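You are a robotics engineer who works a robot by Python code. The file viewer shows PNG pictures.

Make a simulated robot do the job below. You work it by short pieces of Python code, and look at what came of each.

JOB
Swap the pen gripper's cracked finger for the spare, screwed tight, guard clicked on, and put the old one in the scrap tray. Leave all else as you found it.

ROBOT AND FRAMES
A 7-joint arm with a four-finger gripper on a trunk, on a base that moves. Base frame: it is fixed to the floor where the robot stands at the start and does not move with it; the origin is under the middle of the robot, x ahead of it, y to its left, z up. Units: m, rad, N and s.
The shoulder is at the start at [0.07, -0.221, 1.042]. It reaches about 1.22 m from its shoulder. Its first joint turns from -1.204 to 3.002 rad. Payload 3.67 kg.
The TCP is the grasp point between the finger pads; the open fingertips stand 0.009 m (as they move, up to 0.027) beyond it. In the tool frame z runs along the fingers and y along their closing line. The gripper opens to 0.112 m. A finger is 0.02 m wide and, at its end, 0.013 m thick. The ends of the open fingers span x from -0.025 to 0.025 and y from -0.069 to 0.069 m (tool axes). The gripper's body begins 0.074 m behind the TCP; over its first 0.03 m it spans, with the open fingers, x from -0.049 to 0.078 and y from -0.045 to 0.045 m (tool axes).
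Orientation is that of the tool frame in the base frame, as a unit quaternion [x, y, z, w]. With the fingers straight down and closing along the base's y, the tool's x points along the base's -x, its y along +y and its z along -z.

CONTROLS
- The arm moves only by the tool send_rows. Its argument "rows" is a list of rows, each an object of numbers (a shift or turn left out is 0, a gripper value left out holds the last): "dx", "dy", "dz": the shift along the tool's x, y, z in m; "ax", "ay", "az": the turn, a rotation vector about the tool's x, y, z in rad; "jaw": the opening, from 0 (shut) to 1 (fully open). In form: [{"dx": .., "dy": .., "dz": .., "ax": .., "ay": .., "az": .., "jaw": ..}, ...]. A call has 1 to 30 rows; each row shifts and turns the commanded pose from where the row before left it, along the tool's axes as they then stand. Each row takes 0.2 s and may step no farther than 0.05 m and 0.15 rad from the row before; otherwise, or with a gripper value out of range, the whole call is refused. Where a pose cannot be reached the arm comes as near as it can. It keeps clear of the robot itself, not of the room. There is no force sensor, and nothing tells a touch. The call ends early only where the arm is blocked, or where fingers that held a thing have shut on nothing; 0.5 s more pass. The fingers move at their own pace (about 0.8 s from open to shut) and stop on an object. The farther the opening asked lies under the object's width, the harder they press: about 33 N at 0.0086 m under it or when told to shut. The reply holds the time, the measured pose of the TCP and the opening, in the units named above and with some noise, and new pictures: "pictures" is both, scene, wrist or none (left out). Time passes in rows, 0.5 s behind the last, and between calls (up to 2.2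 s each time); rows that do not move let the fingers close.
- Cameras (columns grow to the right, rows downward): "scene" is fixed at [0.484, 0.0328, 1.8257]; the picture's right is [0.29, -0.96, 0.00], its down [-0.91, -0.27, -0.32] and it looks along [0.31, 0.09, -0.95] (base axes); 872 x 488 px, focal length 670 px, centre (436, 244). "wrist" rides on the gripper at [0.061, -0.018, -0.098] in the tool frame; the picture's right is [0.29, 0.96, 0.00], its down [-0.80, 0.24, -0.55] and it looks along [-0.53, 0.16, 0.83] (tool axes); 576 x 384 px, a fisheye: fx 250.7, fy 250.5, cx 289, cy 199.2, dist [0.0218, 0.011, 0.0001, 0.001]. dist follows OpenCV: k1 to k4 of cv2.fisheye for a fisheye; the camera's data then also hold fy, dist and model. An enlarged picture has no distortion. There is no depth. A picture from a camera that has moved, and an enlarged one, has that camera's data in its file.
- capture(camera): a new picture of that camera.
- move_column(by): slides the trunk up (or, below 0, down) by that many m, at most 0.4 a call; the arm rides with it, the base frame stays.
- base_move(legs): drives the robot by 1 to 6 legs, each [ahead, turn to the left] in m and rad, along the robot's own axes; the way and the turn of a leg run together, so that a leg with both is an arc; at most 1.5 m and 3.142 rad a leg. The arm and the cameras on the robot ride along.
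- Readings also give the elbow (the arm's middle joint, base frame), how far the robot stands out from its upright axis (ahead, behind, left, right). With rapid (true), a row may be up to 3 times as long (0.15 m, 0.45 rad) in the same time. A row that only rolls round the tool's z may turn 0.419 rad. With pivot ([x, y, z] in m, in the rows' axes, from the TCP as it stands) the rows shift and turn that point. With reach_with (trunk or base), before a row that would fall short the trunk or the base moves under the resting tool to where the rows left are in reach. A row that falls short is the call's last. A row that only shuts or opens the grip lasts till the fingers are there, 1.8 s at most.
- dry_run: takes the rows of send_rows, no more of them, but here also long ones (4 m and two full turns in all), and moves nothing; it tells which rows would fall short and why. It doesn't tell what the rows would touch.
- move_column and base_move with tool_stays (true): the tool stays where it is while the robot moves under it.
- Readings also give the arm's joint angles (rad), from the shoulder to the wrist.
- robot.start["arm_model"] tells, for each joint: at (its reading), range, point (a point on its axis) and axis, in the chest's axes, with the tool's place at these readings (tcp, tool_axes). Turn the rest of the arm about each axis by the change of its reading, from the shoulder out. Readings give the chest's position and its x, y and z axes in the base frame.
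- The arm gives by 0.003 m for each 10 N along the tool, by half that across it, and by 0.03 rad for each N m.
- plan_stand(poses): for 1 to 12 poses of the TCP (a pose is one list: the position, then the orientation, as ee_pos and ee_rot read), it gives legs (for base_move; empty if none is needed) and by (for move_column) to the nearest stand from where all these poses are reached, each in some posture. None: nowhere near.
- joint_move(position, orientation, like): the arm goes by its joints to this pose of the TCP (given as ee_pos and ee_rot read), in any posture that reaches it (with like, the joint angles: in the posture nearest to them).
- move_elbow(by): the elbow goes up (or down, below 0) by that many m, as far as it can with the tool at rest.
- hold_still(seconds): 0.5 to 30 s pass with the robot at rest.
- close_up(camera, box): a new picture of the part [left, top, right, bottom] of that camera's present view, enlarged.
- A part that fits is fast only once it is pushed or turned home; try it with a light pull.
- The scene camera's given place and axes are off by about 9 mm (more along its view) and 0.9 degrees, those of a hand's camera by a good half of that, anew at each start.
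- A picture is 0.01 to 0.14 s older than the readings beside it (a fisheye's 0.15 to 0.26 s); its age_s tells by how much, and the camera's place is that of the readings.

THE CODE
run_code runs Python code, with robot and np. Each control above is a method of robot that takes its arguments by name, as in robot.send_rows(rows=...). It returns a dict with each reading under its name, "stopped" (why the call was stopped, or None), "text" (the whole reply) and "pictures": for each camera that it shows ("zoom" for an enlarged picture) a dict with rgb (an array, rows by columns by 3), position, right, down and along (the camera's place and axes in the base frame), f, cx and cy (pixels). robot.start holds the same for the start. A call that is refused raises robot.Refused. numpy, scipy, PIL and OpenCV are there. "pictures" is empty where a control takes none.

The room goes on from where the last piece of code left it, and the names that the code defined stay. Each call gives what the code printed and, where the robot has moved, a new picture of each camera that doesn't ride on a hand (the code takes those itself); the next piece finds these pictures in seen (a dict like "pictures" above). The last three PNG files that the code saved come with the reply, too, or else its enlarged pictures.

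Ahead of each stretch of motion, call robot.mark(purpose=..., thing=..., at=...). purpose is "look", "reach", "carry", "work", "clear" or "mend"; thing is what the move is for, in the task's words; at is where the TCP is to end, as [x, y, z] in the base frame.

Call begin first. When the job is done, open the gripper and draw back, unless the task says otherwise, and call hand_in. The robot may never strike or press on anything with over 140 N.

Request:
begin()

```text
The code runs in /workdir/runs/start0.
time_s: 0.0
ee_pos: [0.3751, 0.3855, 1.1974]
ee_rot: [0.0, 1.0, 0.0, 0.0]
finger_gap: 0.1117
joint angles: [2.152, -0.22, 1.861, 1.517, 2.135, 1.724, -1.276]
elbow: [0.4822, -0.0732, 1.3234]
trunk travel left (down, up): [-0.49, 0.35]
robot x, y, heading: [-0.0022, -0.0008, 0.002]
stands out: [0.574, 0.28, 0.464, 0.301]
chest position: [0.0004, 0.0, 1.0427]
chest axes: [[1.0, 0.0, -0.0002], [0.0, 1.0, 0.0], [0.0002, 0.0, 1.0]]
at 0 s; pictures: scene
```

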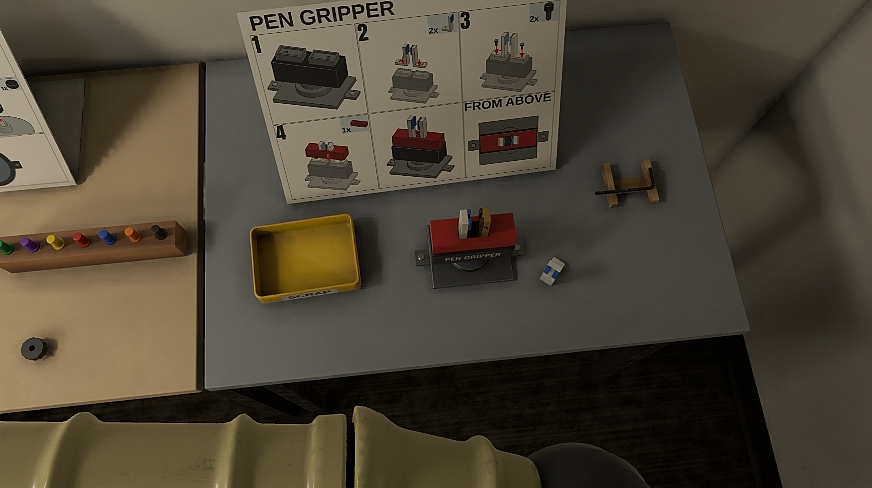

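```python
from PIL import Image
import json
print({k:(v if k not in('pictures',) else list(v.keys())) for k,v in robot.start.items()})
def save(p,name):
    Image.fromarray(np.asarray(p['rgb']).astype(np.uint8)).save(name)
r=robot.close_up(camera='scene',box=[230,0,580,210]); save(r['pictures']['zoom'],'a.png'); print(r['text'])
r=robot.close_up(camera='scene',box=[400,190,580,310]); save(r['pictures']['zoom'],'b.png')
print({k:v for k,v in r['pictures']['zoom'].items() if k!='rgb'}, r['pictures']['zoom']['rgb'].shape)
r=robot.close_up(camera='scene',box=[570,140,690,220]); save(r['pictures']['zoom'],'c.png')
```

```text
{'stopped': None, 'text': 'time_s: 0.0\nee_pos: [0.3751, 0.3855, 1.1974]\nee_rot: [0.0, 1.0, 0.0, 0.0]\nfinger_gap: 0.1117\njoint angles: [2.152, -0.22, 1.861, 1.517, 2.135, 1.724, -1.276]\nelbow: [0.4822, -0.0732, 1.3234]\ntrunk travel left (down, up): [-0.49, 0.35]\nrobot x, y, heading: [-0.0022, -0.0008, 0.002]\nstands out: [0.574, 0.28, 0.464, 0.301]\nchest position: [0.0004, 0.0, 1.0427]\nchest axes: [[1.0, 0.0, -0.0002], [0.0, 1.0, 0.0], [0.0002, 0.0, 1.0]]', 'time_s': 0.0, 'ee_pos': [0.3751, 0.3855, 1.1974], 'ee_rot': [0.0, 1.0, 0.0, 0.0], 'finger_gap': 0.1117, 'joint angles': [2.152, -0.22, 1.861, 1.517, 2.135, 1.724, -1.276], 'elbow': [0.4822, -0.0732, 1.3234], 'trunk travel left (down, up)': [-0.49, 0.35], 'robot x, y, heading': [-0.0022, -0.0008, 0.002], 'stands out': [0.574, 0.28, 0.464, 0.301], 'chest position': [0.0004, 0.0, 1.0427], 'chest axes': [[1.0, 0.0, -0.0002], [0.0, 1.0, 0.0], [0.0002, 0.0, 1.0]], 'pictures': ['scene', 'wrist'], 'arm_model': {'at': [2.15147, -0.21921, 1.86122, 1.51634, 2.13367, 1.72508, -1.27566], 'range': [[-1.15192, 2.96706], [-0.40143, 2.56563], [-2.56563, 2.56563], [0.03491, 2.51327], [-2.86234, 2.86234], [-2.00713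, 2.00713], [-3.00197, 3.00197]], 'point': [[0.0698, -0.1362, 0.0001], [0.0698, -0.2215, 0.0001], [0.1971, -0.1876, 0.0836], [0.4821, -0.0742, 0.2832], [0.4685, 0.0771, 0.3261], [0.375, 0.3858, 0.3764], [0.3751, 0.3858, 0.3214]], 'axis': [[0.0, -1.0, 0.0], [0.5487, 0.0, -0.836], [0.816, 0.2175, 0.5356], [-0.4737, -0.2795, 0.8352], [-0.2864, 0.9457, 0.154], [-0.9571, -0.2897, -0.0008], [0.0007, 0.0006, -1.0]], 'slides': [False, False, False, False, False, False, False], 'tcp': [0.3752, 0.3859, 0.1549], 'tool_axes': [[-1.0, 0.0012, -0.0007], [0.0012, 1.0, 0.0006], [0.0007, 0.0006, -1.0]]}}
2.32 times; it has an f, cx and cy of its own
{'position': array([0.484 , 0.0328, 1.8257]), 'right': array([ 0.2889, -0.9574,  0.    ]), 'down': array([-0.9069, -0.2737, -0.3202]), 'along': array([ 0.3066,  0.0925, -0.9473]), 'f': 2726.2, 'cx': 216.4, 'cy': 219.6, 'age_s': 0.028} (488, 872, 3)
at 0 s; pictures: a.png, b.png, c.png
```

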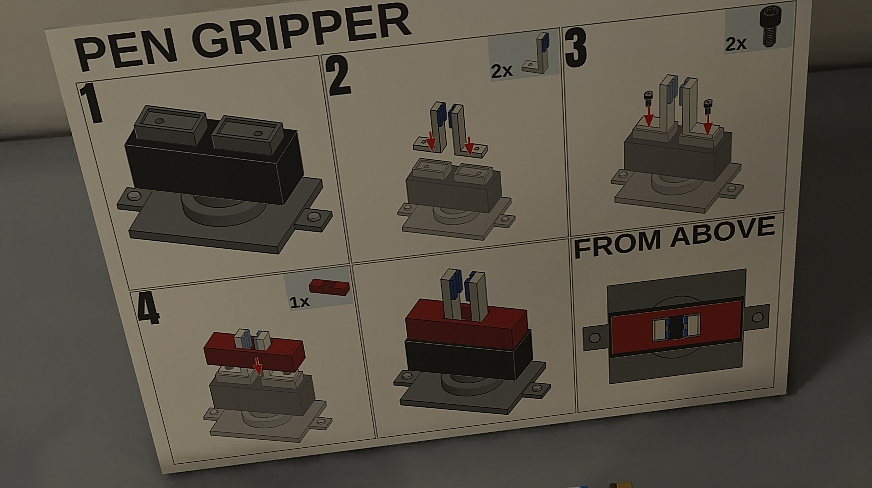

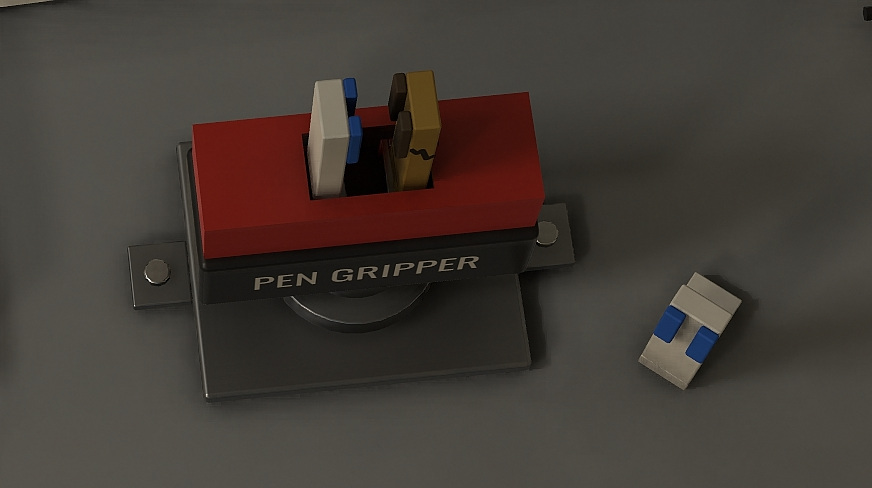

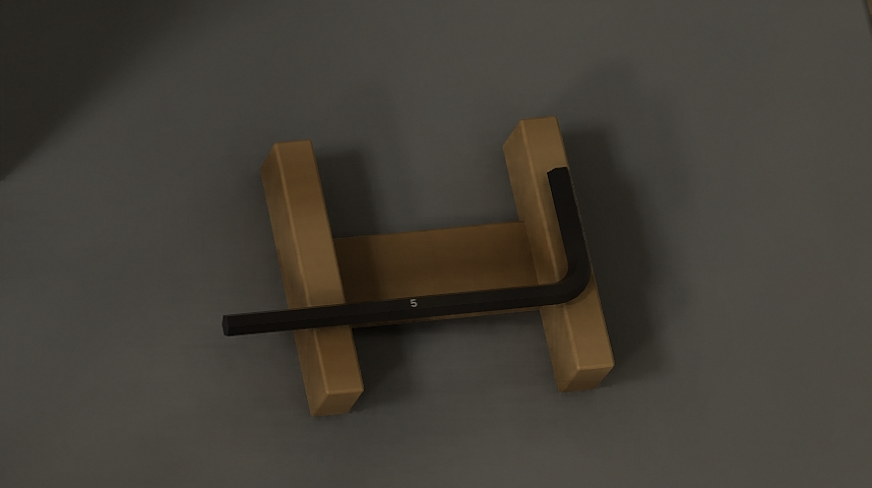

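```python
def zoom(cam,box,name,gain=1.0):
    r=robot.close_up(camera=cam,box=[int(b) for b in box]); p=r['pictures']['zoom']
    a=np.clip(np.asarray(p['rgb']).astype(float)*gain,0,255).astype(np.uint8)
    Image.fromarray(a).save(name); return p
z1=zoom('scene',[250,25,395,115],'a.png',1.8)
z2=zoom('scene',[355,15,480,105],'b.png',1.8)
z3=zoom('scene',[450,0,580,100],'c.png',1.8)
```

```text
at 0 s; pictures: a.png, b.png, c.png
```

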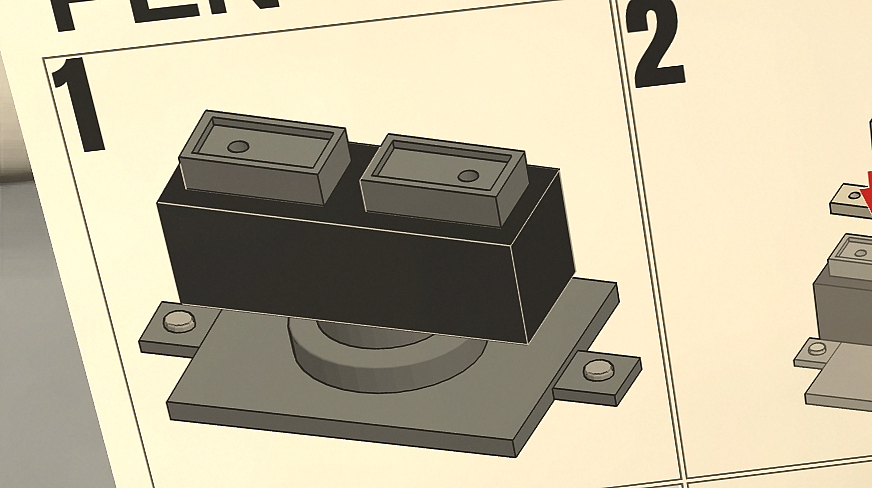

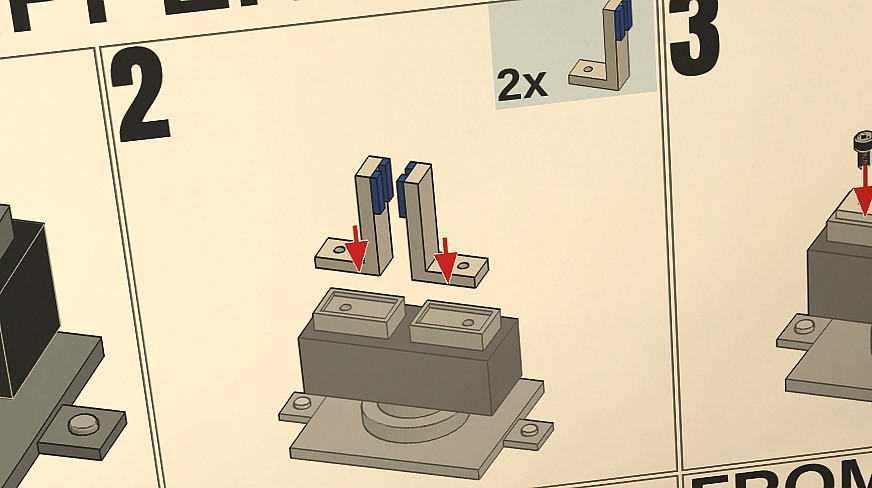

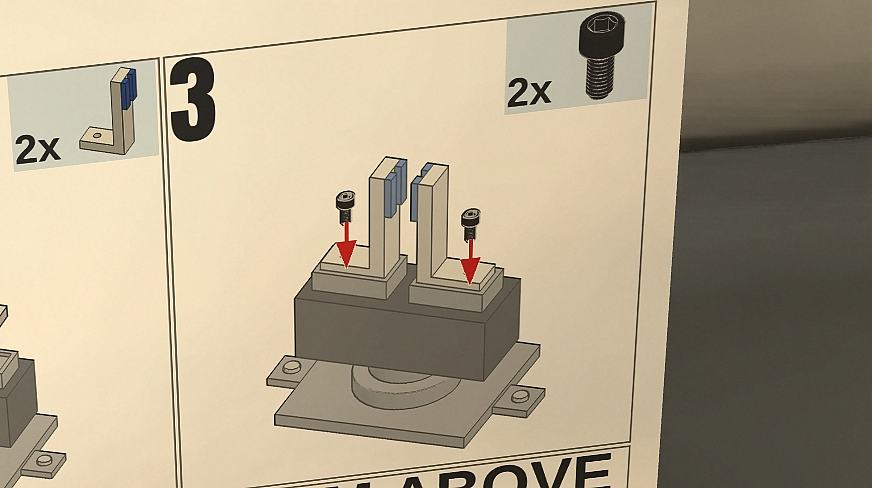

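```python
z1=zoom('scene',[275,110,400,200],'a.png',1.8)
z2=zoom('scene',[440,100,570,180],'b.png',1.8)
save(robot.start['pictures']['wrist'],'c.png')
print({k:v for k,v in robot.start['pictures']['wrist'].items() if k!='rgb'})
```

```text
{'position': array([0.3143, 0.3658, 1.2939]), 'right': array([-0.2868,  0.958 , -0.0011]), 'down': array([0.7978, 0.2394, 0.5533]), 'along': array([ 0.5304,  0.1577, -0.8329]), 'f': 250.7, 'cx': 289.0, 'cy': 199.2, 'fy': 250.5, 'dist': array([0.0218, 0.011 , 0.0001, 0.001 ]), 'model': 'fisheye', 'age_s': 0.214}
at 0 s; pictures: a.png, b.png, c.png
```

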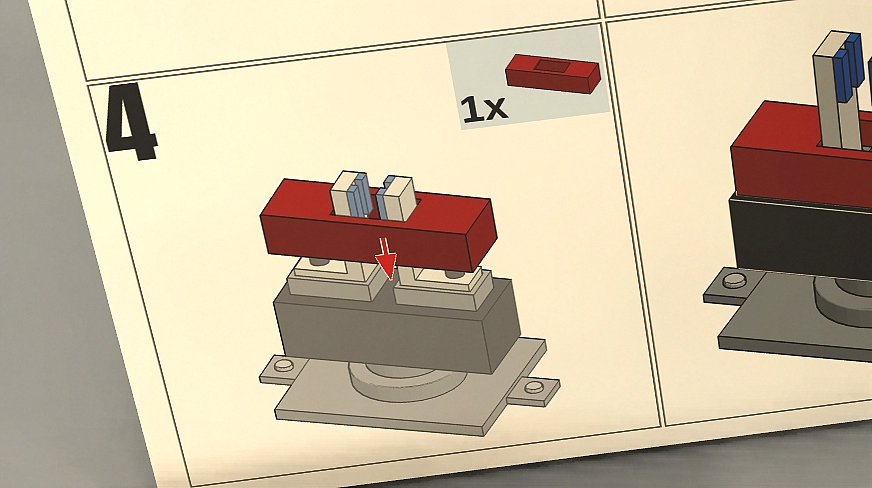

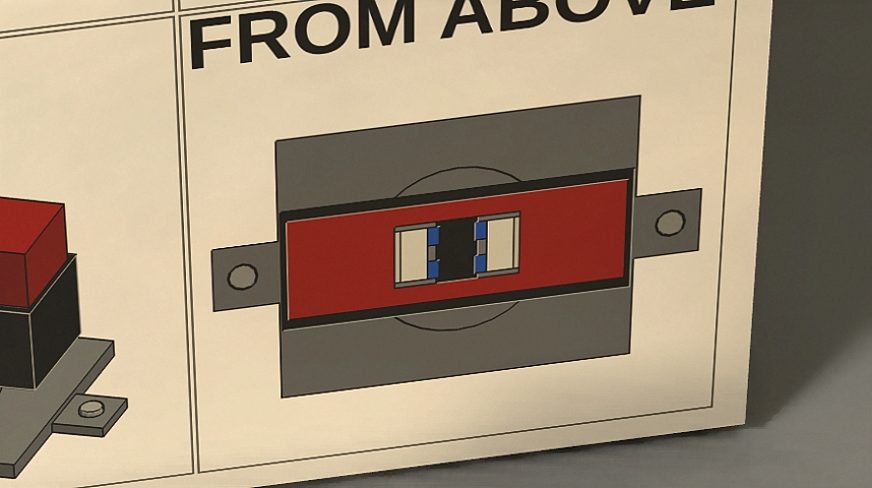

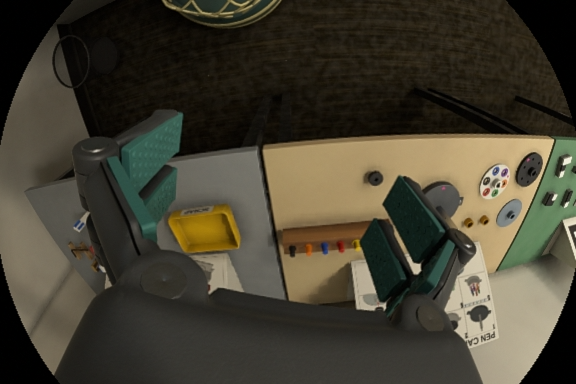

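```python
z1=zoom('scene',[520,250,590,292],'a.png',1.8)
z2=zoom('wrist',[20,100,300,290],'b.png',1.3)
z3=zoom('wrist',[250,120,530,320],'c.png',1.3)
for z in (z1,z2,z3): print({k:v for k,v in z.items() if k!='rgb'},z['rgb'].shape)
```

```text
{'position': array([0.484 , 0.0328, 1.8257]), 'right': array([ 0.2889, -0.9574,  0.    ]), 'down': array([-0.9069, -0.2737, -0.3202]), 'along': array([ 0.3066,  0.0925, -0.9473]), 'f': 7789.2, 'cx': -946.7, 'cy': -69.7, 'age_s': 0.028} (488, 872, 3)
{'position': array([0.3143, 0.3658, 1.2939]), 'right': array([-0.2868,  0.958 , -0.0011]), 'down': array([0.7978, 0.2394, 0.5533]), 'along': array([ 0.5304,  0.1577, -0.8329]), 'f': 308.4, 'cx': 561.6, 'cy': 297.8, 'age_s': 0.214} (576, 576, 3)
{'position': array([0.3143, 0.3658, 1.2939]), 'right': array([-0.2868,  0.958 , -0.0011]), 'down': array([0.7978, 0.2394, 0.5533]), 'along': array([ 0.5304,  0.1577, -0.8329]), 'f': 342.9, 'cx': 57.9, 'cy': 237.9, 'age_s': 0.214} (576, 576, 3)
at 0 s; pictures: a.png, b.png, c.png
```

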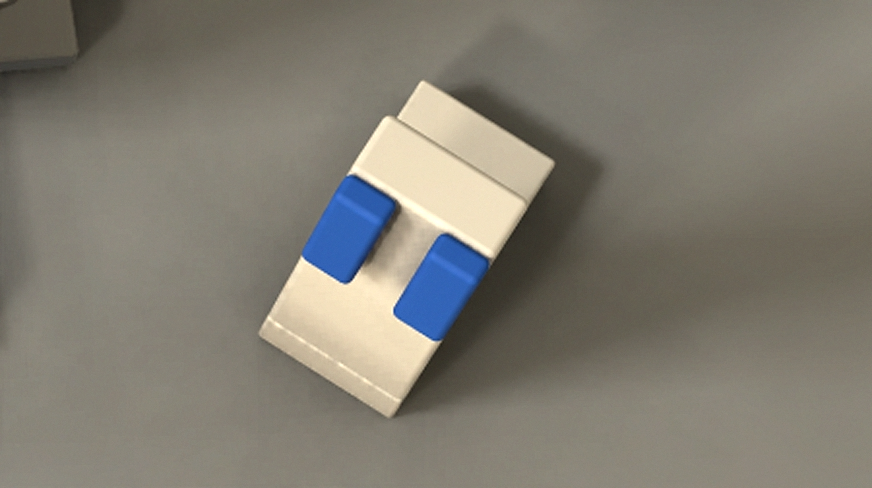

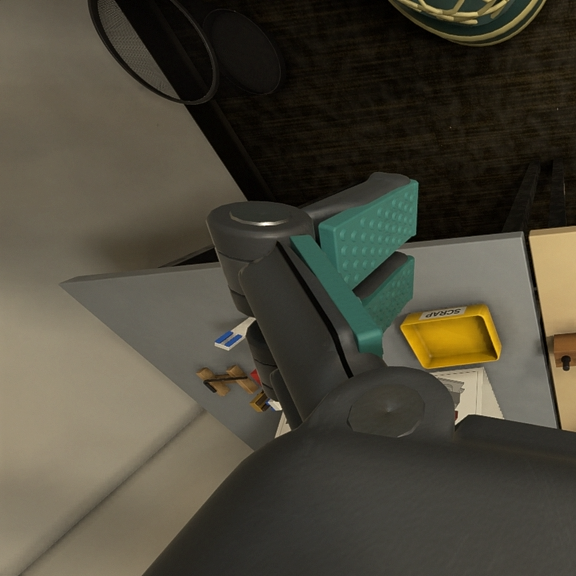

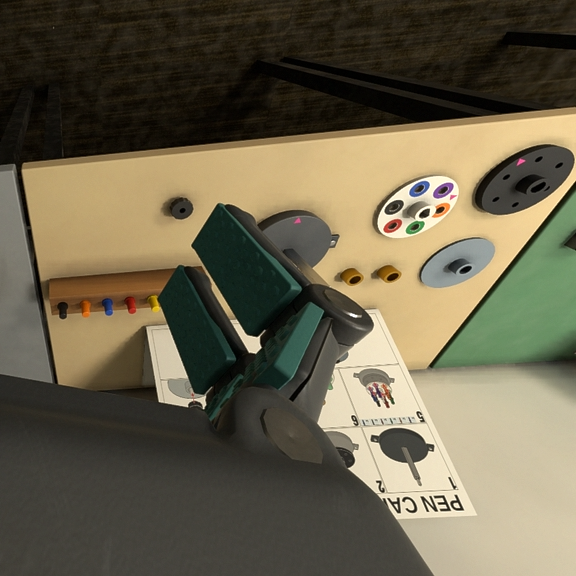

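```python
import cv2
from scipy.spatial.transform import Rotation as Rot
np.set_printoptions(precision=4,suppress=True)
def ray(p,u,v):
    if p.get('model')=='fisheye':
        K=np.array([[p['f'],0,p['cx']],[0,p['fy'],p['cy']],[0,0,1]])
        x,y=cv2.fisheye.undistortPoints(np.array([[[u,v]]],float),K,np.asarray(p['dist'],float))[0,0]
    else:
        x,y=(u-p['cx'])/p['f'],(v-p['cy'])/p['f']
    d=x*np.asarray(p['right'])+y*np.asarray(p['down'])+np.asarray(p['along'])
    return np.asarray(p['position'],float),d/np.linalg.norm(d)
def proj(p,X):
    d=np.asarray(X,float)-p['position']; c=np.array([d@p['right'],d@p['down'],d@p['along']])
    if p.get('model')=='fisheye':
        K=np.array([[p['f'],0,p['cx']],[0,p['fy'],p['cy']],[0,0,1]])
        return cv2.fisheye.distortPoints(np.array([[c[:2]/c[2]]]),K,np.asarray(p['dist'],float))[0,0]
    return np.array([p['cx']+p['f']*c[0]/c[2],p['cy']+p['f']*c[1]/c[2]])
def onz(p,u,v,z):
    o,d=ray(p,u,v); return o+d*(z-o[2])/d[2]
def tri(*obs):
    A=np.zeros((3,3));b=np.zeros(3);R=[]
    for p,u,v in obs:
        o,d=ray(p,u,v);M=np.eye(3)-np.outer(d,d);A+=M;b+=M@o;R.append((o,M))
    X=np.linalg.solve(A,b)
    return X,np.array([np.linalg.norm(M@(X-o)) for o,M in R])
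S0=robot.start['pictures']['scene'];W0=robot.start['pictures']['wrist']
print('corner R',tri((S0,749,330),(z2,60,284)))
print('corner L',tri((S0,205,388),(z2,523,237)))
print('knob',tri((S0,32,348),(z3,181,210)))
print('black pen',tri((S0,155,229),(z3,62,314)))
print('yellow pen',tri((S0,52,241),(z3,154,308)))
print('spare top',tri((S0,555,266),(z2,221,346)))
print('sheet BL',tri((S0,287,204),(z2,483,368)))
```

```text
corner R (array([ 0.8009, -0.3477,  0.861 ]), array([0.0005, 0.0005]))
corner L (array([0.4928, 0.3646, 0.8896]), array([0.0039, 0.0039]))
knob (array([0.4744, 0.5873, 0.9184]), array([0.0137, 0.0137]))
black pen (array([0.6731, 0.4889, 0.9414]), array([0.0129, 0.0129]))
yellow pen (array([0.6174, 0.6123, 0.9464]), array([0.0144, 0.0144]))
spare top (array([ 0.787 , -0.0497,  0.9338]), array([0.0032, 0.0032]))
sheet BL (array([0.7822, 0.3533, 0.8788]), array([0.0079, 0.0079]))
at 0 s; pictures: none, as the robot has not moved
```

```python
zb=zoom('scene',[400,190,580,310],'a.png',1.8)
zk=zoom('scene',[570,140,690,220],'b.png',1.8)
T=0.875
for n,(u,v,z) in dict(plFL=(205,398,T+.008),plFR=(531,366,T+.008),boltL=(157,271,T+.01),boltR=(546,233,T+.01),gBL=(193,125,T+.09),gBR=(528,92,T+.09),gFL=(202,231,T+.09),gFR=(544,196,T+.09),gFLb=(205,258,T+.066),spL=(640,359,T),spR=(685,389,T)).items():
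    print(n,onz(zb,u,v,z))
for n,(u,v,z) in dict(tip=(225,326,T+.03),bend=(580,290,T+.03),short=(558,170,T+.03)).items(): print(n,onz(zk,u,v,z))
for n,(u,v,z) in dict(t1=(250,228,T+.03),t2=(351,213,T+.03),t3=(361,286,T+.03),t4=(256,302,T+.03),sh1=(287,204,T),sh2=(557,170,T),tabBR=(668,20,T),tabFR=(749,330,T),tabFL=(205,388,T)).items(): print(n,onz(S0,u,v,z))
for i in range(4):
    r=robot.capture(camera='wrist');p=r['pictures']['wrist'];print(p['position'],p['along'],p['right'],r.keys())
print(r['text'])
```

```text
plFL [0.7236 0.1093 0.883 ]
plFR [0.7687 0.0009 0.883 ]
boltL [0.7635 0.1396 0.885 ]
boltR [0.8182 0.0084 0.885 ]
gBL [0.7925 0.1341 0.965 ]
gBR [0.8367 0.029  0.965 ]
gFL [0.7574 0.1203 0.965 ]
gFR [0.8022 0.0144 0.965 ]
gFLb [0.756  0.1189 0.941 ]
spL [ 0.785  -0.0365  0.875 ]
spR [ 0.7788 -0.0548  0.875 ]
tip [ 0.9265 -0.0814  0.905 ]
bend [ 0.9609 -0.1625  0.905 ]
short [ 0.9912 -0.1512  0.905 ]
t1 [0.7271 0.3901 0.905 ]
t2 [0.792  0.2565 0.905 ]
t3 [0.691  0.2065 0.905 ]
t4 [0.6262 0.3405 0.905 ]
sh1 [0.7877 0.3622 0.875 ]
sh2 [ 0.9623 -0.0194  0.875 ]
tabBR [ 1.2868 -0.1339  0.875 ]
tabFR [ 0.7968 -0.342   0.875 ]
tabFL [0.4955 0.373  0.875 ]
[0.3143 0.3658 1.2939] [ 0.5304  0.1577 -0.8329] [-0.2868  0.958  -0.0011] dict_keys(['stopped', 'text', 'taken', 'pictures'])
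[0.3143 0.3658 1.2939] [ 0.5304  0.1577 -0.8329] [-0.2868  0.958  -0.0011] dict_keys(['stopped', 'text', 'taken', 'pictures'])
[0.3143 0.3658 1.2939] [ 0.5304  0.1577 -0.8329] [-0.2868  0.958  -0.0011] dict_keys(['stopped', 'text', 'taken', 'pictures'])
[0.3143 0.3658 1.2939] [ 0.5304  0.1577 -0.8329] [-0.2868  0.958  -0.0011] dict_keys(['stopped', 'text', 'taken', 'pictures'])
taken
at 0 s; pictures: a.png, b.png
```

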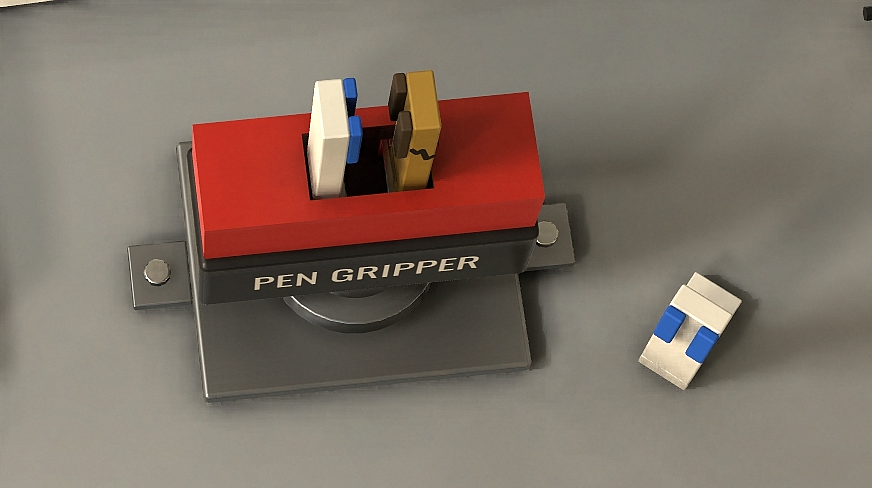

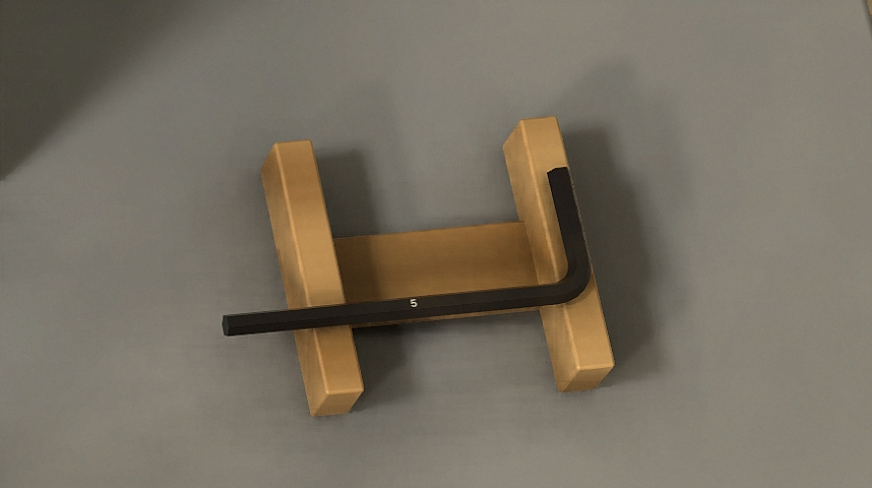

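```python
from scipy.spatial.transform import Slerp
from scipy.optimize import least_squares, brentq
Z=np.array([0,0,1.])
def setyaw(a):
    global YAW,e1,e2
    YAW=a; e1=np.array([np.cos(a),np.sin(a),0]); e2=np.array([-np.sin(a),np.cos(a),0])
setyaw(np.radians(22.7))
def RM(x,z):
    z=np.array(z,float);z/=np.linalg.norm(z);x=np.array(x,float);x-=z*(x@z);x/=np.linalg.norm(x)
    return Rot.from_matrix(np.c_[x,np.cross(z,x),z])
def Rdown(a): return RM([np.cos(a),np.sin(a),0],-Z)
cmd={'p':np.array(robot.start['ee_pos']),'R':Rot.from_quat(robot.start['ee_rot']),'jaw':1.0}
last=robot.start; LOG=[]
def mkrows(poses,p=None,R=None):
    p=cmd['p'] if p is None else p; R=cmd['R'] if R is None else R; rows=[]
    for q,Q,j in poses:
        d=R.inv().apply(q-p);a=(R.inv()*Q).as_rotvec()
        r=dict(dx=float(d[0]),dy=float(d[1]),dz=float(d[2]),ax=float(a[0]),ay=float(a[1]),az=float(a[2]))
        if j is not None:r['jaw']=float(j)
        rows.append(r);p,R=q,Q
    return rows
def path(wps,v=0.04,w=0.13,start=None,blend=0.0):
    # wps: list of (pos,R or None,jaw or None); straight legs, corners rounded by smoothing
    p,R,j=(cmd['p'],cmd['R'],cmd['jaw']) if start is None else start
    p0=p;out=[]
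    for wp in wps:
        q,Q,k=wp[:3]; vv=wp[3] if len(wp)>3 else v
        q=np.array(q,float);Q=R if Q is None else Q
        a=(R.inv()*Q).as_rotvec()
        n=max(1,int(np.ceil(max(np.linalg.norm(q-p)/vv,np.linalg.norm(a)/w)-1e-9)))
        for i in range(1,n+1):
            s=i/n; out.append([p+(q-p)*s,R*Rot.from_rotvec(a*s),None if k is None else k])
        p,R=q,Q
    if blend>0 and len(out)>2:
        P=np.array([p0]+[o[0] for o in out])
        for _ in range(int(blend)): P[1:-1]=0.25*P[:-2]+0.5*P[1:-1]+0.25*P[2:]
        for o,q in zip(out,P[1:]):o[0]=q
    return out
def report(r):
    dp=np.array(r['ee_pos'])-cmd['p'];da=(Rot.from_quat(r['ee_rot'])*cmd['R'].inv()).as_rotvec()
    print('t',r['time_s'],'stop',r['stopped'],'pos',r['ee_pos'],'dp mm',(dp*1e3).round(1),'da mrad',(da*1e3).round(1),'gap',r['finger_gap'],'q',r['joint angles'])
def send(poses,quiet=False,**kw):
    global last
    for i in range(0,len(poses),30):
        ch=poses[i:i+30]
        r=robot.send_rows(rows=mkrows(ch),**kw);last=r
        cmd['p'],cmd['R']=np.array(ch[-1][0]),ch[-1][1]
        for c in ch:
            if c[2] is not None:cmd['jaw']=c[2]
        LOG.append((dict(cmd),{k:v for k,v in r.items() if k!='pictures'}))
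        if r['stopped']:
            print(r['text']);break
    if not quiet or r['stopped']:report(r)
    return r
def dry(wps):
    r=robot.dry_run(rows=mkrows([(np.array(w[0]),w[1],None) for w in wps]));print(r['text']);return r
C=np.array([0.794,0.074,T])
def tf(X): d=np.asarray(X)-C; return np.array([d@e1,d@e2,d[2]])
bl=onz(S0,287,204,T);o,d=ray(S0,237,13)
for s in np.arange(0.7,1.0,0.03): print(s.round(2),np.linalg.norm(o+d*s-bl).round(3),tf(o+d*s))
print('bl',tf(bl),'br',tf(onz(S0,557,170,T)),'wall',tf(onz(S0,783,488,0)),tf(onz(S0,743,336,0)),'tableFR',tf(onz(S0,749,330,T)))
Rg=RM(e2,-Z)
dry([(C+[0,0,0.22],Rg)])
```

```text
0.7 0.42 [0.1275 0.2274 0.4174]
0.73 0.398 [0.1459 0.2336 0.3945]
0.76 0.377 [0.1643 0.2398 0.3717]
0.79 0.358 [0.1827 0.2461 0.3488]
0.82 0.34 [0.2011 0.2523 0.326 ]
0.85 0.324 [0.2195 0.2586 0.3031]
0.88 0.31 [0.2379 0.2648 0.2802]
0.91 0.298 [0.2563 0.2711 0.2574]
0.94 0.289 [0.2747 0.2773 0.2345]
0.97 0.283 [0.2931 0.2836 0.2117]
1.0 0.28 [0.3115 0.2898 0.1888]
bl [0.1054 0.2683 0.    ] br [ 0.1193 -0.1511  0.    ] wall [-0.4352 -0.7977 -0.875 ] [-0.0402 -0.7935 -0.875 ] tableFR [-0.158  -0.3848  0.    ]
every row is in reach
at 0 s; pictures: scene
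```

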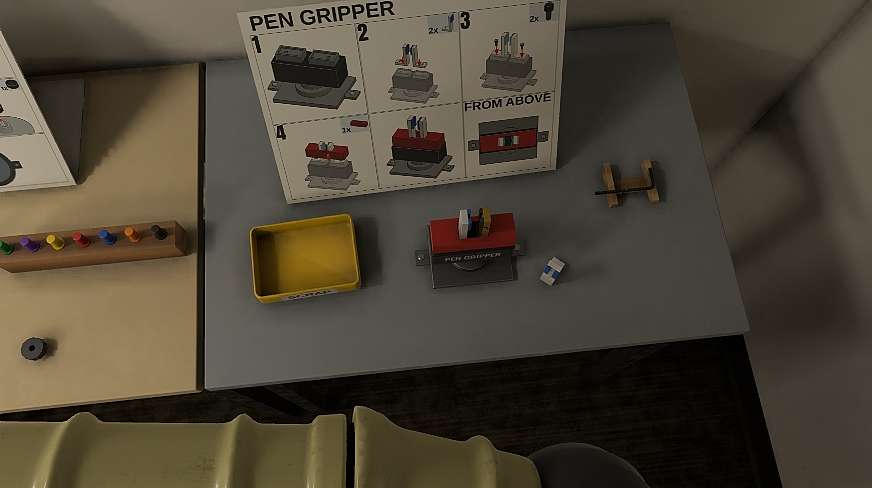

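```python
robot.mark(purpose='reach',thing='guard',at=[0.794,0.074,0.965])
pA=C+[0,0,0.215]
p0=cmd['p'].copy()
pm=p0+(pA-p0)*0.68; 
Rm=Rdown(np.pi+0.68*(YAW+np.pi/2-np.pi))
r=send(path([(pm,Rm,None)],v=0.045),pictures='both')
V1=r['pictures'];save(V1['wrist'],'a.png')
def camrel(r,p):
    R=Rot.from_quat(r['ee_rot']);return R.inv().apply(p['position']-np.array(r['ee_pos'])),R.inv().apply(p['right']),R.inv().apply(p['down']),R.inv().apply(p['along'])
print(camrel(r,V1['wrist']));print(r['text'])
```

```text
t 2.3 stop None pos [0.6589, 0.174, 1.1246] dp mm [-1.1  0.3  0.2] da mrad [ 5.2  2.1 -0.5] gap 0.1117 q [2.084, 0.194, 1.524, 1.532, 2.075, 1.641, -0.997]
(array([ 0.0607, -0.018 , -0.0978]), array([0.2891, 0.9573, 0.0015]), array([-0.7958,  0.2411, -0.5554]), array([-0.532 ,  0.1595,  0.8316]))
time_s: 2.3
ee_pos: [0.6589, 0.174, 1.1246]
ee_rot: [0.389, 0.921, 0.002, -0.002]
finger_gap: 0.1117
joint angles: [2.084, 0.194, 1.524, 1.532, 2.075, 1.641, -0.997]
elbow: [0.5175, -0.286, 1.2955]
joints allow a turn about the tool's z of: [4.538, -2.094]
trunk travel left (down, up): [-0.49, 0.35]
robot x, y, heading: [-0.0022, -0.0008, 0.002]
stands out: [0.73, 0.28, 0.3, 0.359]
chest position: [0.0003, -0.0003, 1.0423]
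chest axes: [[1.0, 0.0002, -0.0001], [-0.0002, 1.0, 0.0003], [0.0001, -0.0003, 1.0]]
at 2 s; pictures: scene, a.png
```

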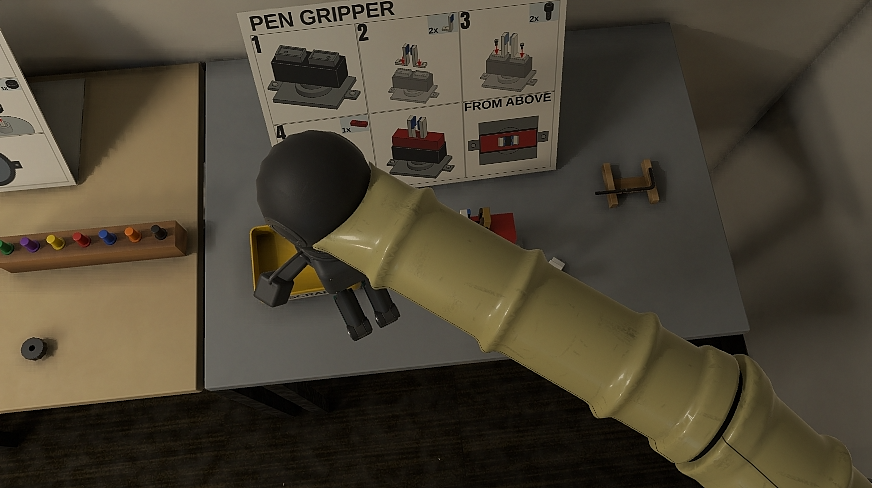

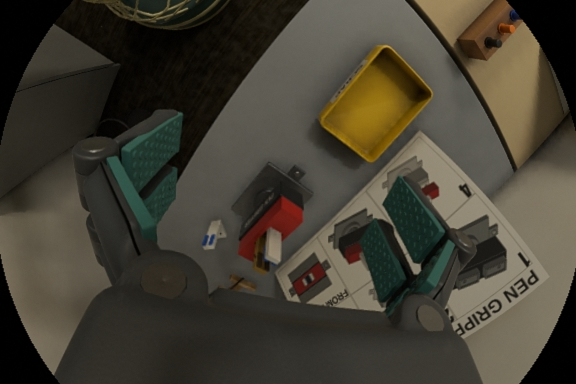

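```python
import time
def cz(cam,box): return robot.close_up(camera=cam,box=[int(b) for b in box])['pictures']['zoom']
def show(p,name,gain=1.4,marks=None):
    a=np.clip(np.asarray(p['rgb']).astype(float)*gain,0,255).astype(np.uint8).copy()
    if marks is not None:
        for X in marks:
            u,v=proj(p,X);cv2.circle(a,(int(round(u*16)),int(round(v*16))),48,(0,255,0),1,cv2.LINE_AA,4)
    Image.fromarray(a).save(name)
t=time.time()
v1a=cz('wrist',[222,158,332,278]);show(v1a,'a.png',1.8)
v1b=cz('wrist',[175,205,271,301]);show(v1b,'b.png',1.5)
v1c=cz('wrist',[270,120,550,340]);show(v1c,'c.png',1.3)
print(time.time()-t)
for z in (v1a,v1b,v1c,V1['wrist']): print({k:v for k,v in z.items() if k!='rgb'},z['rgb'].shape)
```

```text
3.86869740486145
{'position': array([0.6039, 0.2044, 1.2227]), 'right': array([0.4847, 0.8747, 0.0021]), 'down': array([ 0.7289, -0.4053,  0.5517]), 'along': array([ 0.4835, -0.2658, -0.834 ]), 'f': 1147.7, 'cx': 347.1, 'cy': 194.7, 'age_s': 0.218} (576, 576, 3)
{'position': array([0.6039, 0.2044, 1.2227]), 'right': array([0.4847, 0.8747, 0.0021]), 'down': array([ 0.7289, -0.4053,  0.5517]), 'along': array([ 0.4835, -0.2658, -0.834 ]), 'f': 1300.8, 'cx': 669.4, 'cy': -26.3, 'age_s': 0.218} (576, 576, 3)
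{'position': array([0.6039, 0.2044, 1.2227]), 'right': array([0.4847, 0.8747, 0.0021]), 'down': array([ 0.7289, -0.4053,  0.5517]), 'along': array([ 0.4835, -0.2658, -0.834 ]), 'f': 217.5, 'cx': 109.3, 'cy': 109.3, 'age_s': 0.218} (576, 576, 3)
{'position': array([0.6039, 0.2044, 1.2227]), 'right': array([0.4847, 0.8747, 0.0021]), 'down': array([ 0.7289, -0.4053,  0.5517]), 'along': array([ 0.4835, -0.2658, -0.834 ]), 'f': 250.7, 'cx': 289.0, 'cy': 199.2, 'fy': 250.5, 'dist': array([0.0218, 0.011 , 0.0001, 0.001 ]), 'model': 'fisheye', 'age_s': 0.218} (384, 576, 3)
at 2 s; pictures: a.png, b.png, c.png
```

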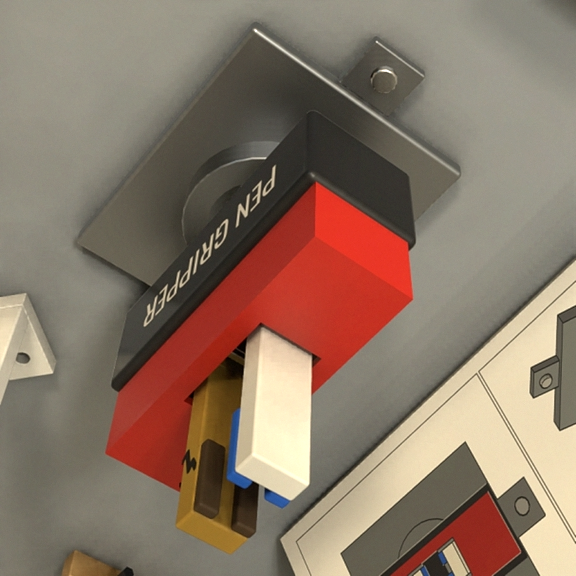

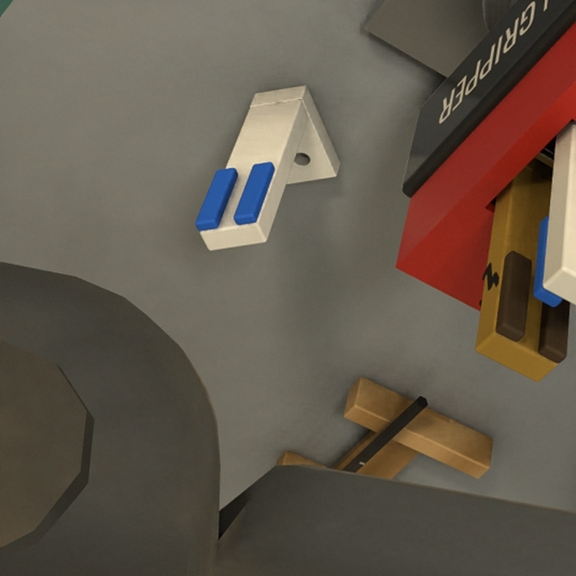

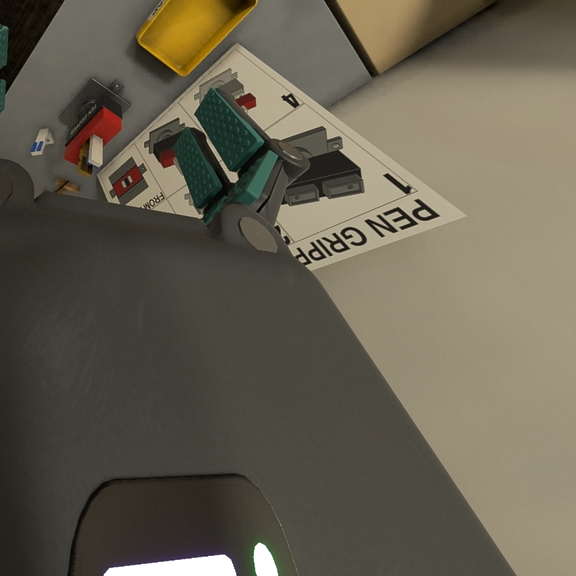

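```python
print('gFL',tri((zb,202,231),(v1a,316,237)))
print('gBL',tri((zb,193,125),(v1a,413,299)))
print('gFR',tri((zb,544,196),(v1a,106,452)))
print('gFLb',tri((zb,205,258),(v1a,316,181)))
print('boltL',tri((zb,157,271),(v1a,384,81)))
print('plFL',tri((zb,206,398),(v1a,255,29)))
print('post',tri((zb,320,139),(v1a,249,455)))
v1d=cz('wrist',[370,120,466,216]);show(v1d,'a.png',1.3)
v1e=cz('wrist',[272,222,368,318]);show(v1e,'b.png',1.3)
v1f=cz('wrist',[430,165,526,261]);show(v1f,'c.png',1.3)
```

```text
gFL (array([0.7487, 0.1172, 0.9881]), array([0.0014, 0.0014]))
gBL (array([0.7826, 0.1295, 0.9848]), array([0.0035, 0.0035]))
gFR (array([0.7982, 0.0138, 0.9716]), array([0.0016, 0.0016]))
gFLb (array([0.7486, 0.1163, 0.9614]), array([0.0012, 0.0012]))
boltL (array([0.7542, 0.1359, 0.9123]), array([0.0012, 0.0012]))
plFL (array([0.7198, 0.1077, 0.9056]), array([0.0019, 0.0019]))
post (array([0.7749, 0.0858, 1.0266]), array([0.0029, 0.0029]))
at 2 s; pictures: a.png, b.png, c.png
```

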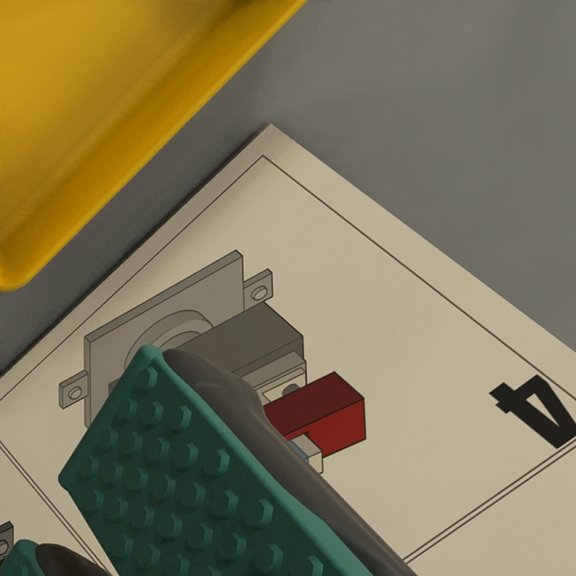

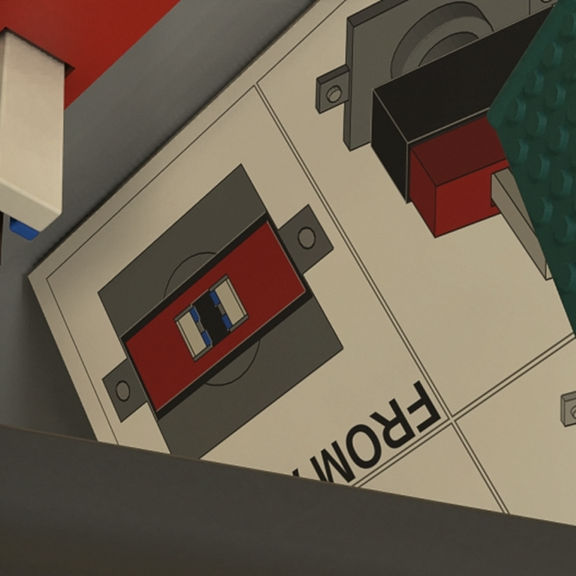

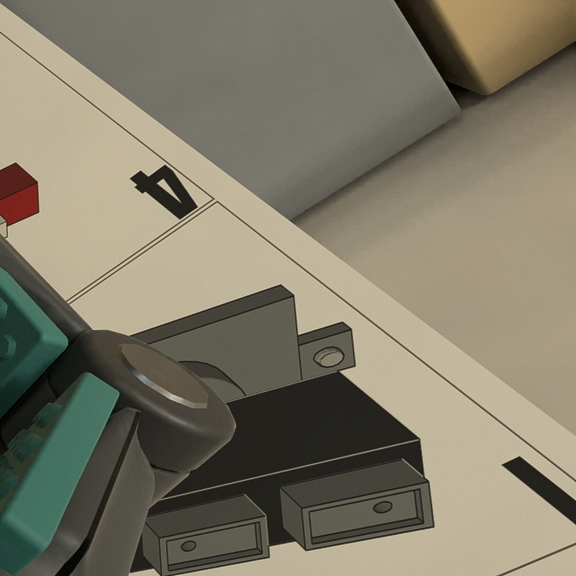

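```python
r=send(path([([0.788,0.072,1.095],Rg,None)],v=0.045),pictures='both')
V2=r['pictures'];R2=r;save(V2['wrist'],'a.png');print(camrel(r,V2['wrist']))
```

```text
t 3.8 stop None pos [0.7869, 0.0709, 1.0922] dp mm [-1.1 -1.1 -2.8] da mrad [0.  0.  2.5] gap 0.1117 q [2.042, 0.279, 1.407, 1.368, 2.019, 1.637, -0.904]
(array([ 0.062 , -0.0182, -0.098 ]), array([0.2902, 0.957 , 0.0016]), array([-0.7967,  0.2425, -0.5536]), array([-0.5301,  0.1593,  0.8329]))
at 4 s; pictures: scene, a.png
```

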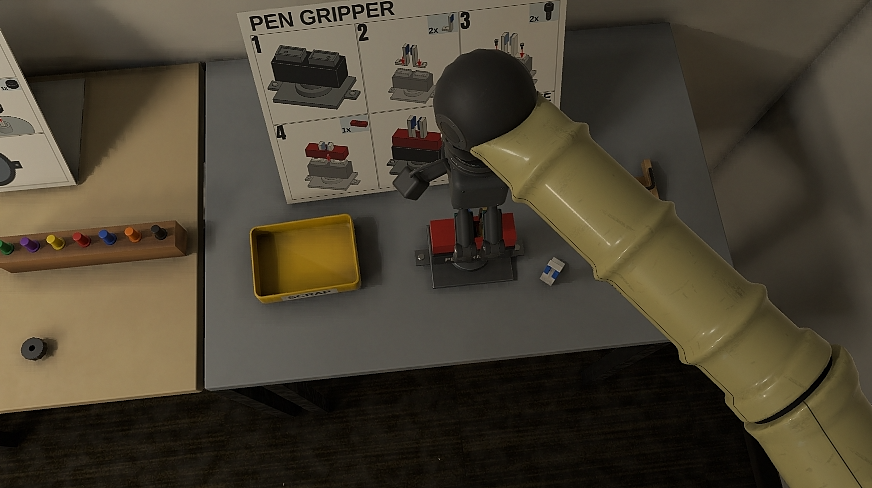

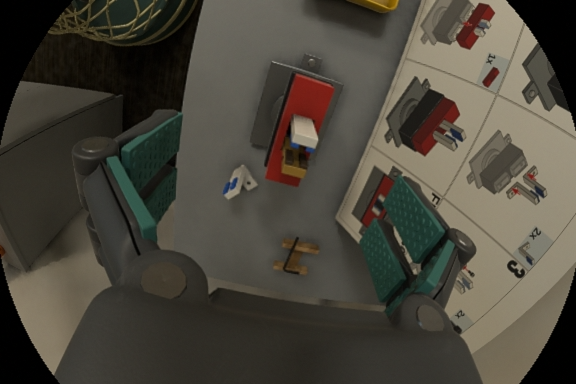

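```python
print(R2['text'])
v2a=cz('wrist',[245,48,345,148]);show(v2a,'a.png',1.8)
v2b=cz('wrist',[218,112,318,212]);show(v2b,'b.png',1.6)
v2c=cz('wrist',[262,196,358,292]);show(v2c,'c.png',1.6)
for z in (V2['wrist'],v2a,v2b,v2c): print({k:v for k,v in z.items() if k!='rgb'},z['rgb'].shape)
```

```text
time_s: 3.8
ee_pos: [0.7869, 0.0709, 1.0922]
ee_rot: [0.553, 0.833, 0.0, 0.0]
finger_gap: 0.1117
joint angles: [2.042, 0.279, 1.407, 1.368, 2.019, 1.637, -0.904]
elbow: [0.5257, -0.3294, 1.2685]
joints allow a turn about the tool's z of: [4.363, -2.094]
trunk travel left (down, up): [-0.49, 0.35]
robot x, y, heading: [-0.0022, -0.0008, 0.002]
stands out: [0.867, 0.28, 0.3, 0.417]
chest position: [0.0003, -0.0001, 1.0424]
chest axes: [[1.0, 0.0001, -0.0002], [-0.0001, 1.0, 0.0], [0.0002, 0.0, 1.0]]
{'position': array([0.7461, 0.121 , 1.1902]), 'right': array([ 0.7693,  0.6389, -0.0016]), 'down': array([ 0.5328, -0.6401,  0.5536]), 'along': array([ 0.3526, -0.4267, -0.8329]), 'f': 250.7, 'cx': 289.0, 'cy': 199.2, 'fy': 250.5, 'dist': array([0.0218, 0.011 , 0.0001, 0.001 ]), 'model': 'fisheye', 'age_s': 0.204} (384, 576, 3)
{'position': array([0.7461, 0.121 , 1.1902]), 'right': array([ 0.7693,  0.6389, -0.0016]), 'down': array([ 0.5328, -0.6401,  0.5536]), 'along': array([ 0.3526, -0.4267, -0.8329]), 'f': 1184.0, 'cx': 254.3, 'cy': 820.9, 'age_s': 0.204} (576, 576, 3)
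{'position': array([0.7461, 0.121 , 1.1902]), 'right': array([ 0.7693,  0.6389, -0.0016]), 'down': array([ 0.5328, -0.6401,  0.5536]), 'along': array([ 0.3526, -0.4267, -0.8329]), 'f': 1358.7, 'cx': 411.2, 'cy': 504.4, 'age_s': 0.204} (576, 576, 3)
{'position': array([0.7461, 0.121 , 1.1902]), 'right': array([ 0.7693,  0.6389, -0.0016]), 'down': array([ 0.5328, -0.6401,  0.5536]), 'along': array([ 0.3526, -0.4267, -0.8329]), 'f': 1406.5, 'cx': 159.7, 'cy': 18.0, 'age_s': 0.204} (576, 576, 3)
at 4 s; pictures: a.png, b.png, c.png
```

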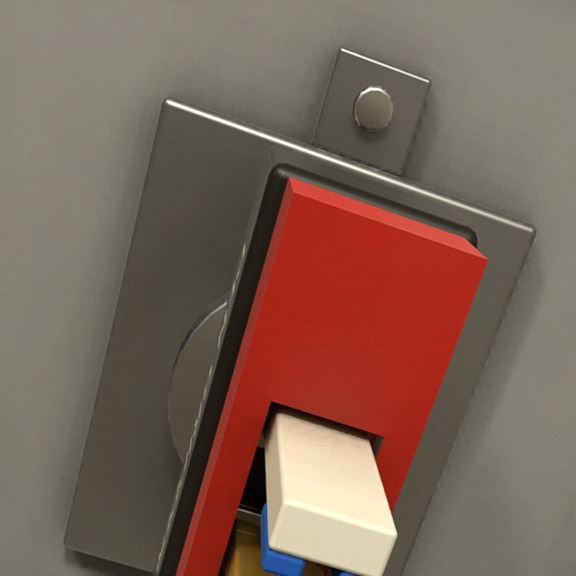

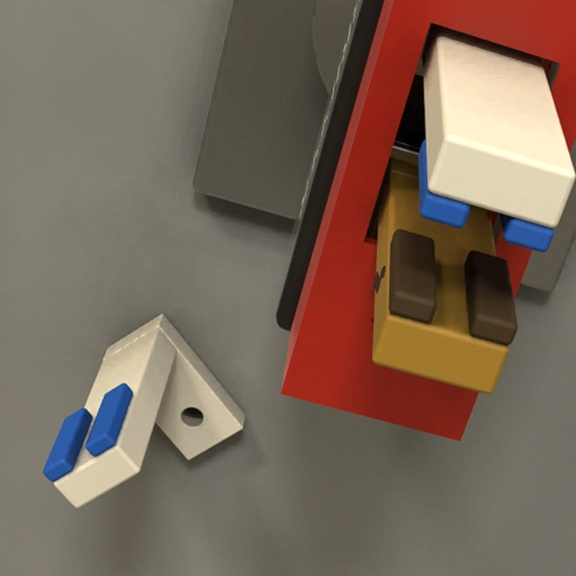

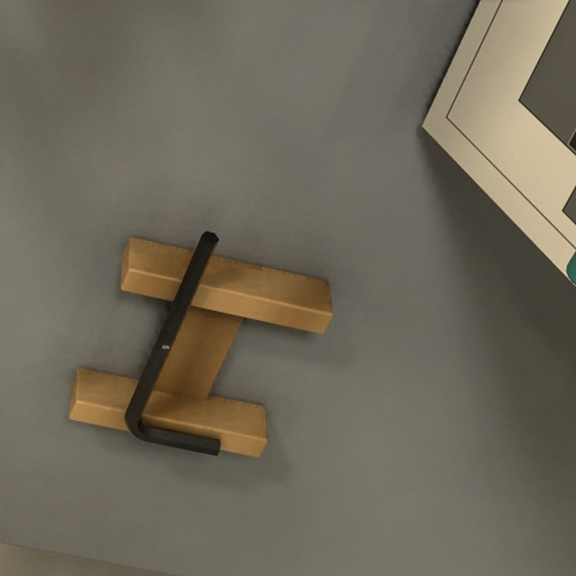

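```python
v2d=cz('wrist',[400,5,496,101]);show(v2d,'a.png',1.3)
v2e=cz('wrist',[350,90,446,186]);show(v2e,'b.png',1.3)
v2f=cz('wrist',[470,40,566,136]);show(v2f,'c.png',1.3)
```

```text
at 4 s; pictures: a.png, b.png, c.png
```

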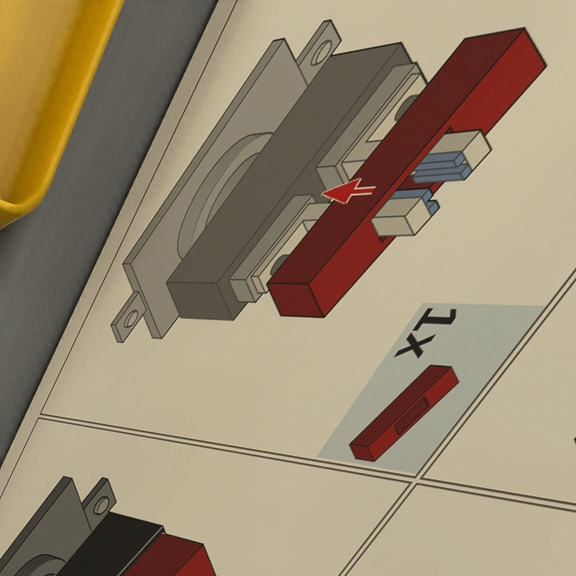

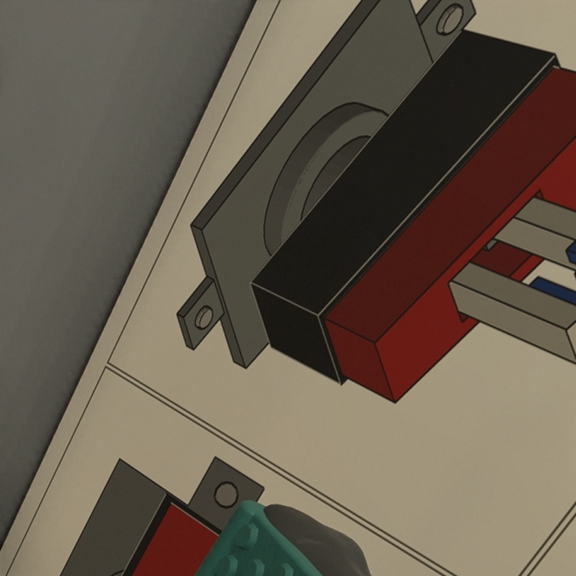

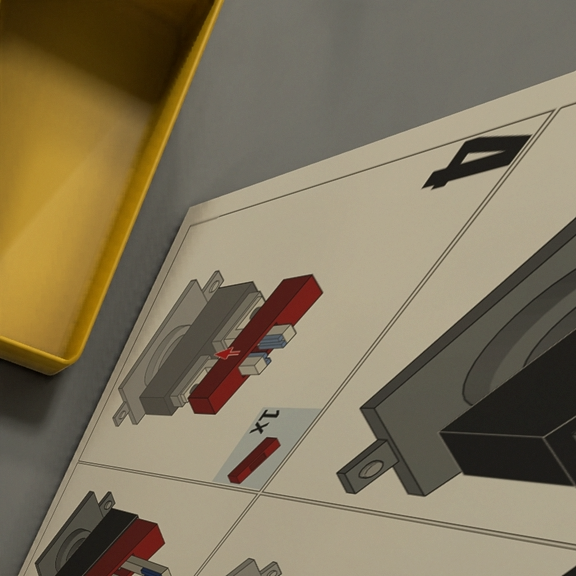

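```python
fL=cz('wrist',[105,100,205,200]);show(fL,'a.png',1.6)
fR=cz('wrist',[350,165,450,265]);show(fR,'b.png',1.6)
sH=cz('scene',[385,140,545,275]);show(sH,'c.png',2.0)
CAMP=np.array([0.061,-0.018,-0.098])
CAMR=Rot.from_matrix(np.c_[[0.2890,0.9573,0.0014],[-0.7968,0.2410,-0.5541],[-0.5308,0.1588,0.8324]])
def toolpic(p):
    q=dict(p);M=CAMR.as_matrix();q['position']=CAMP;q['right'],q['down'],q['along']=M.T;return q
for x in (0.025,0.005,-0.005,-0.025):
    print(x,proj(toolpic(fL),[x,-0.056,0.009]),proj(toolpic(fR),[x,0.056,0.009]))
```

```text
0.025 [469.2404 153.4121] [291.3843  81.3435]
0.005 [461.2129 326.6545] [194.5993 229.6004]
-0.005 [457.7405 401.5927] [151.8787 295.0405]
-0.025 [451.6551 532.9219] [ 75.7261 411.6924]
at 4 s; pictures: a.png, b.png, c.png
```

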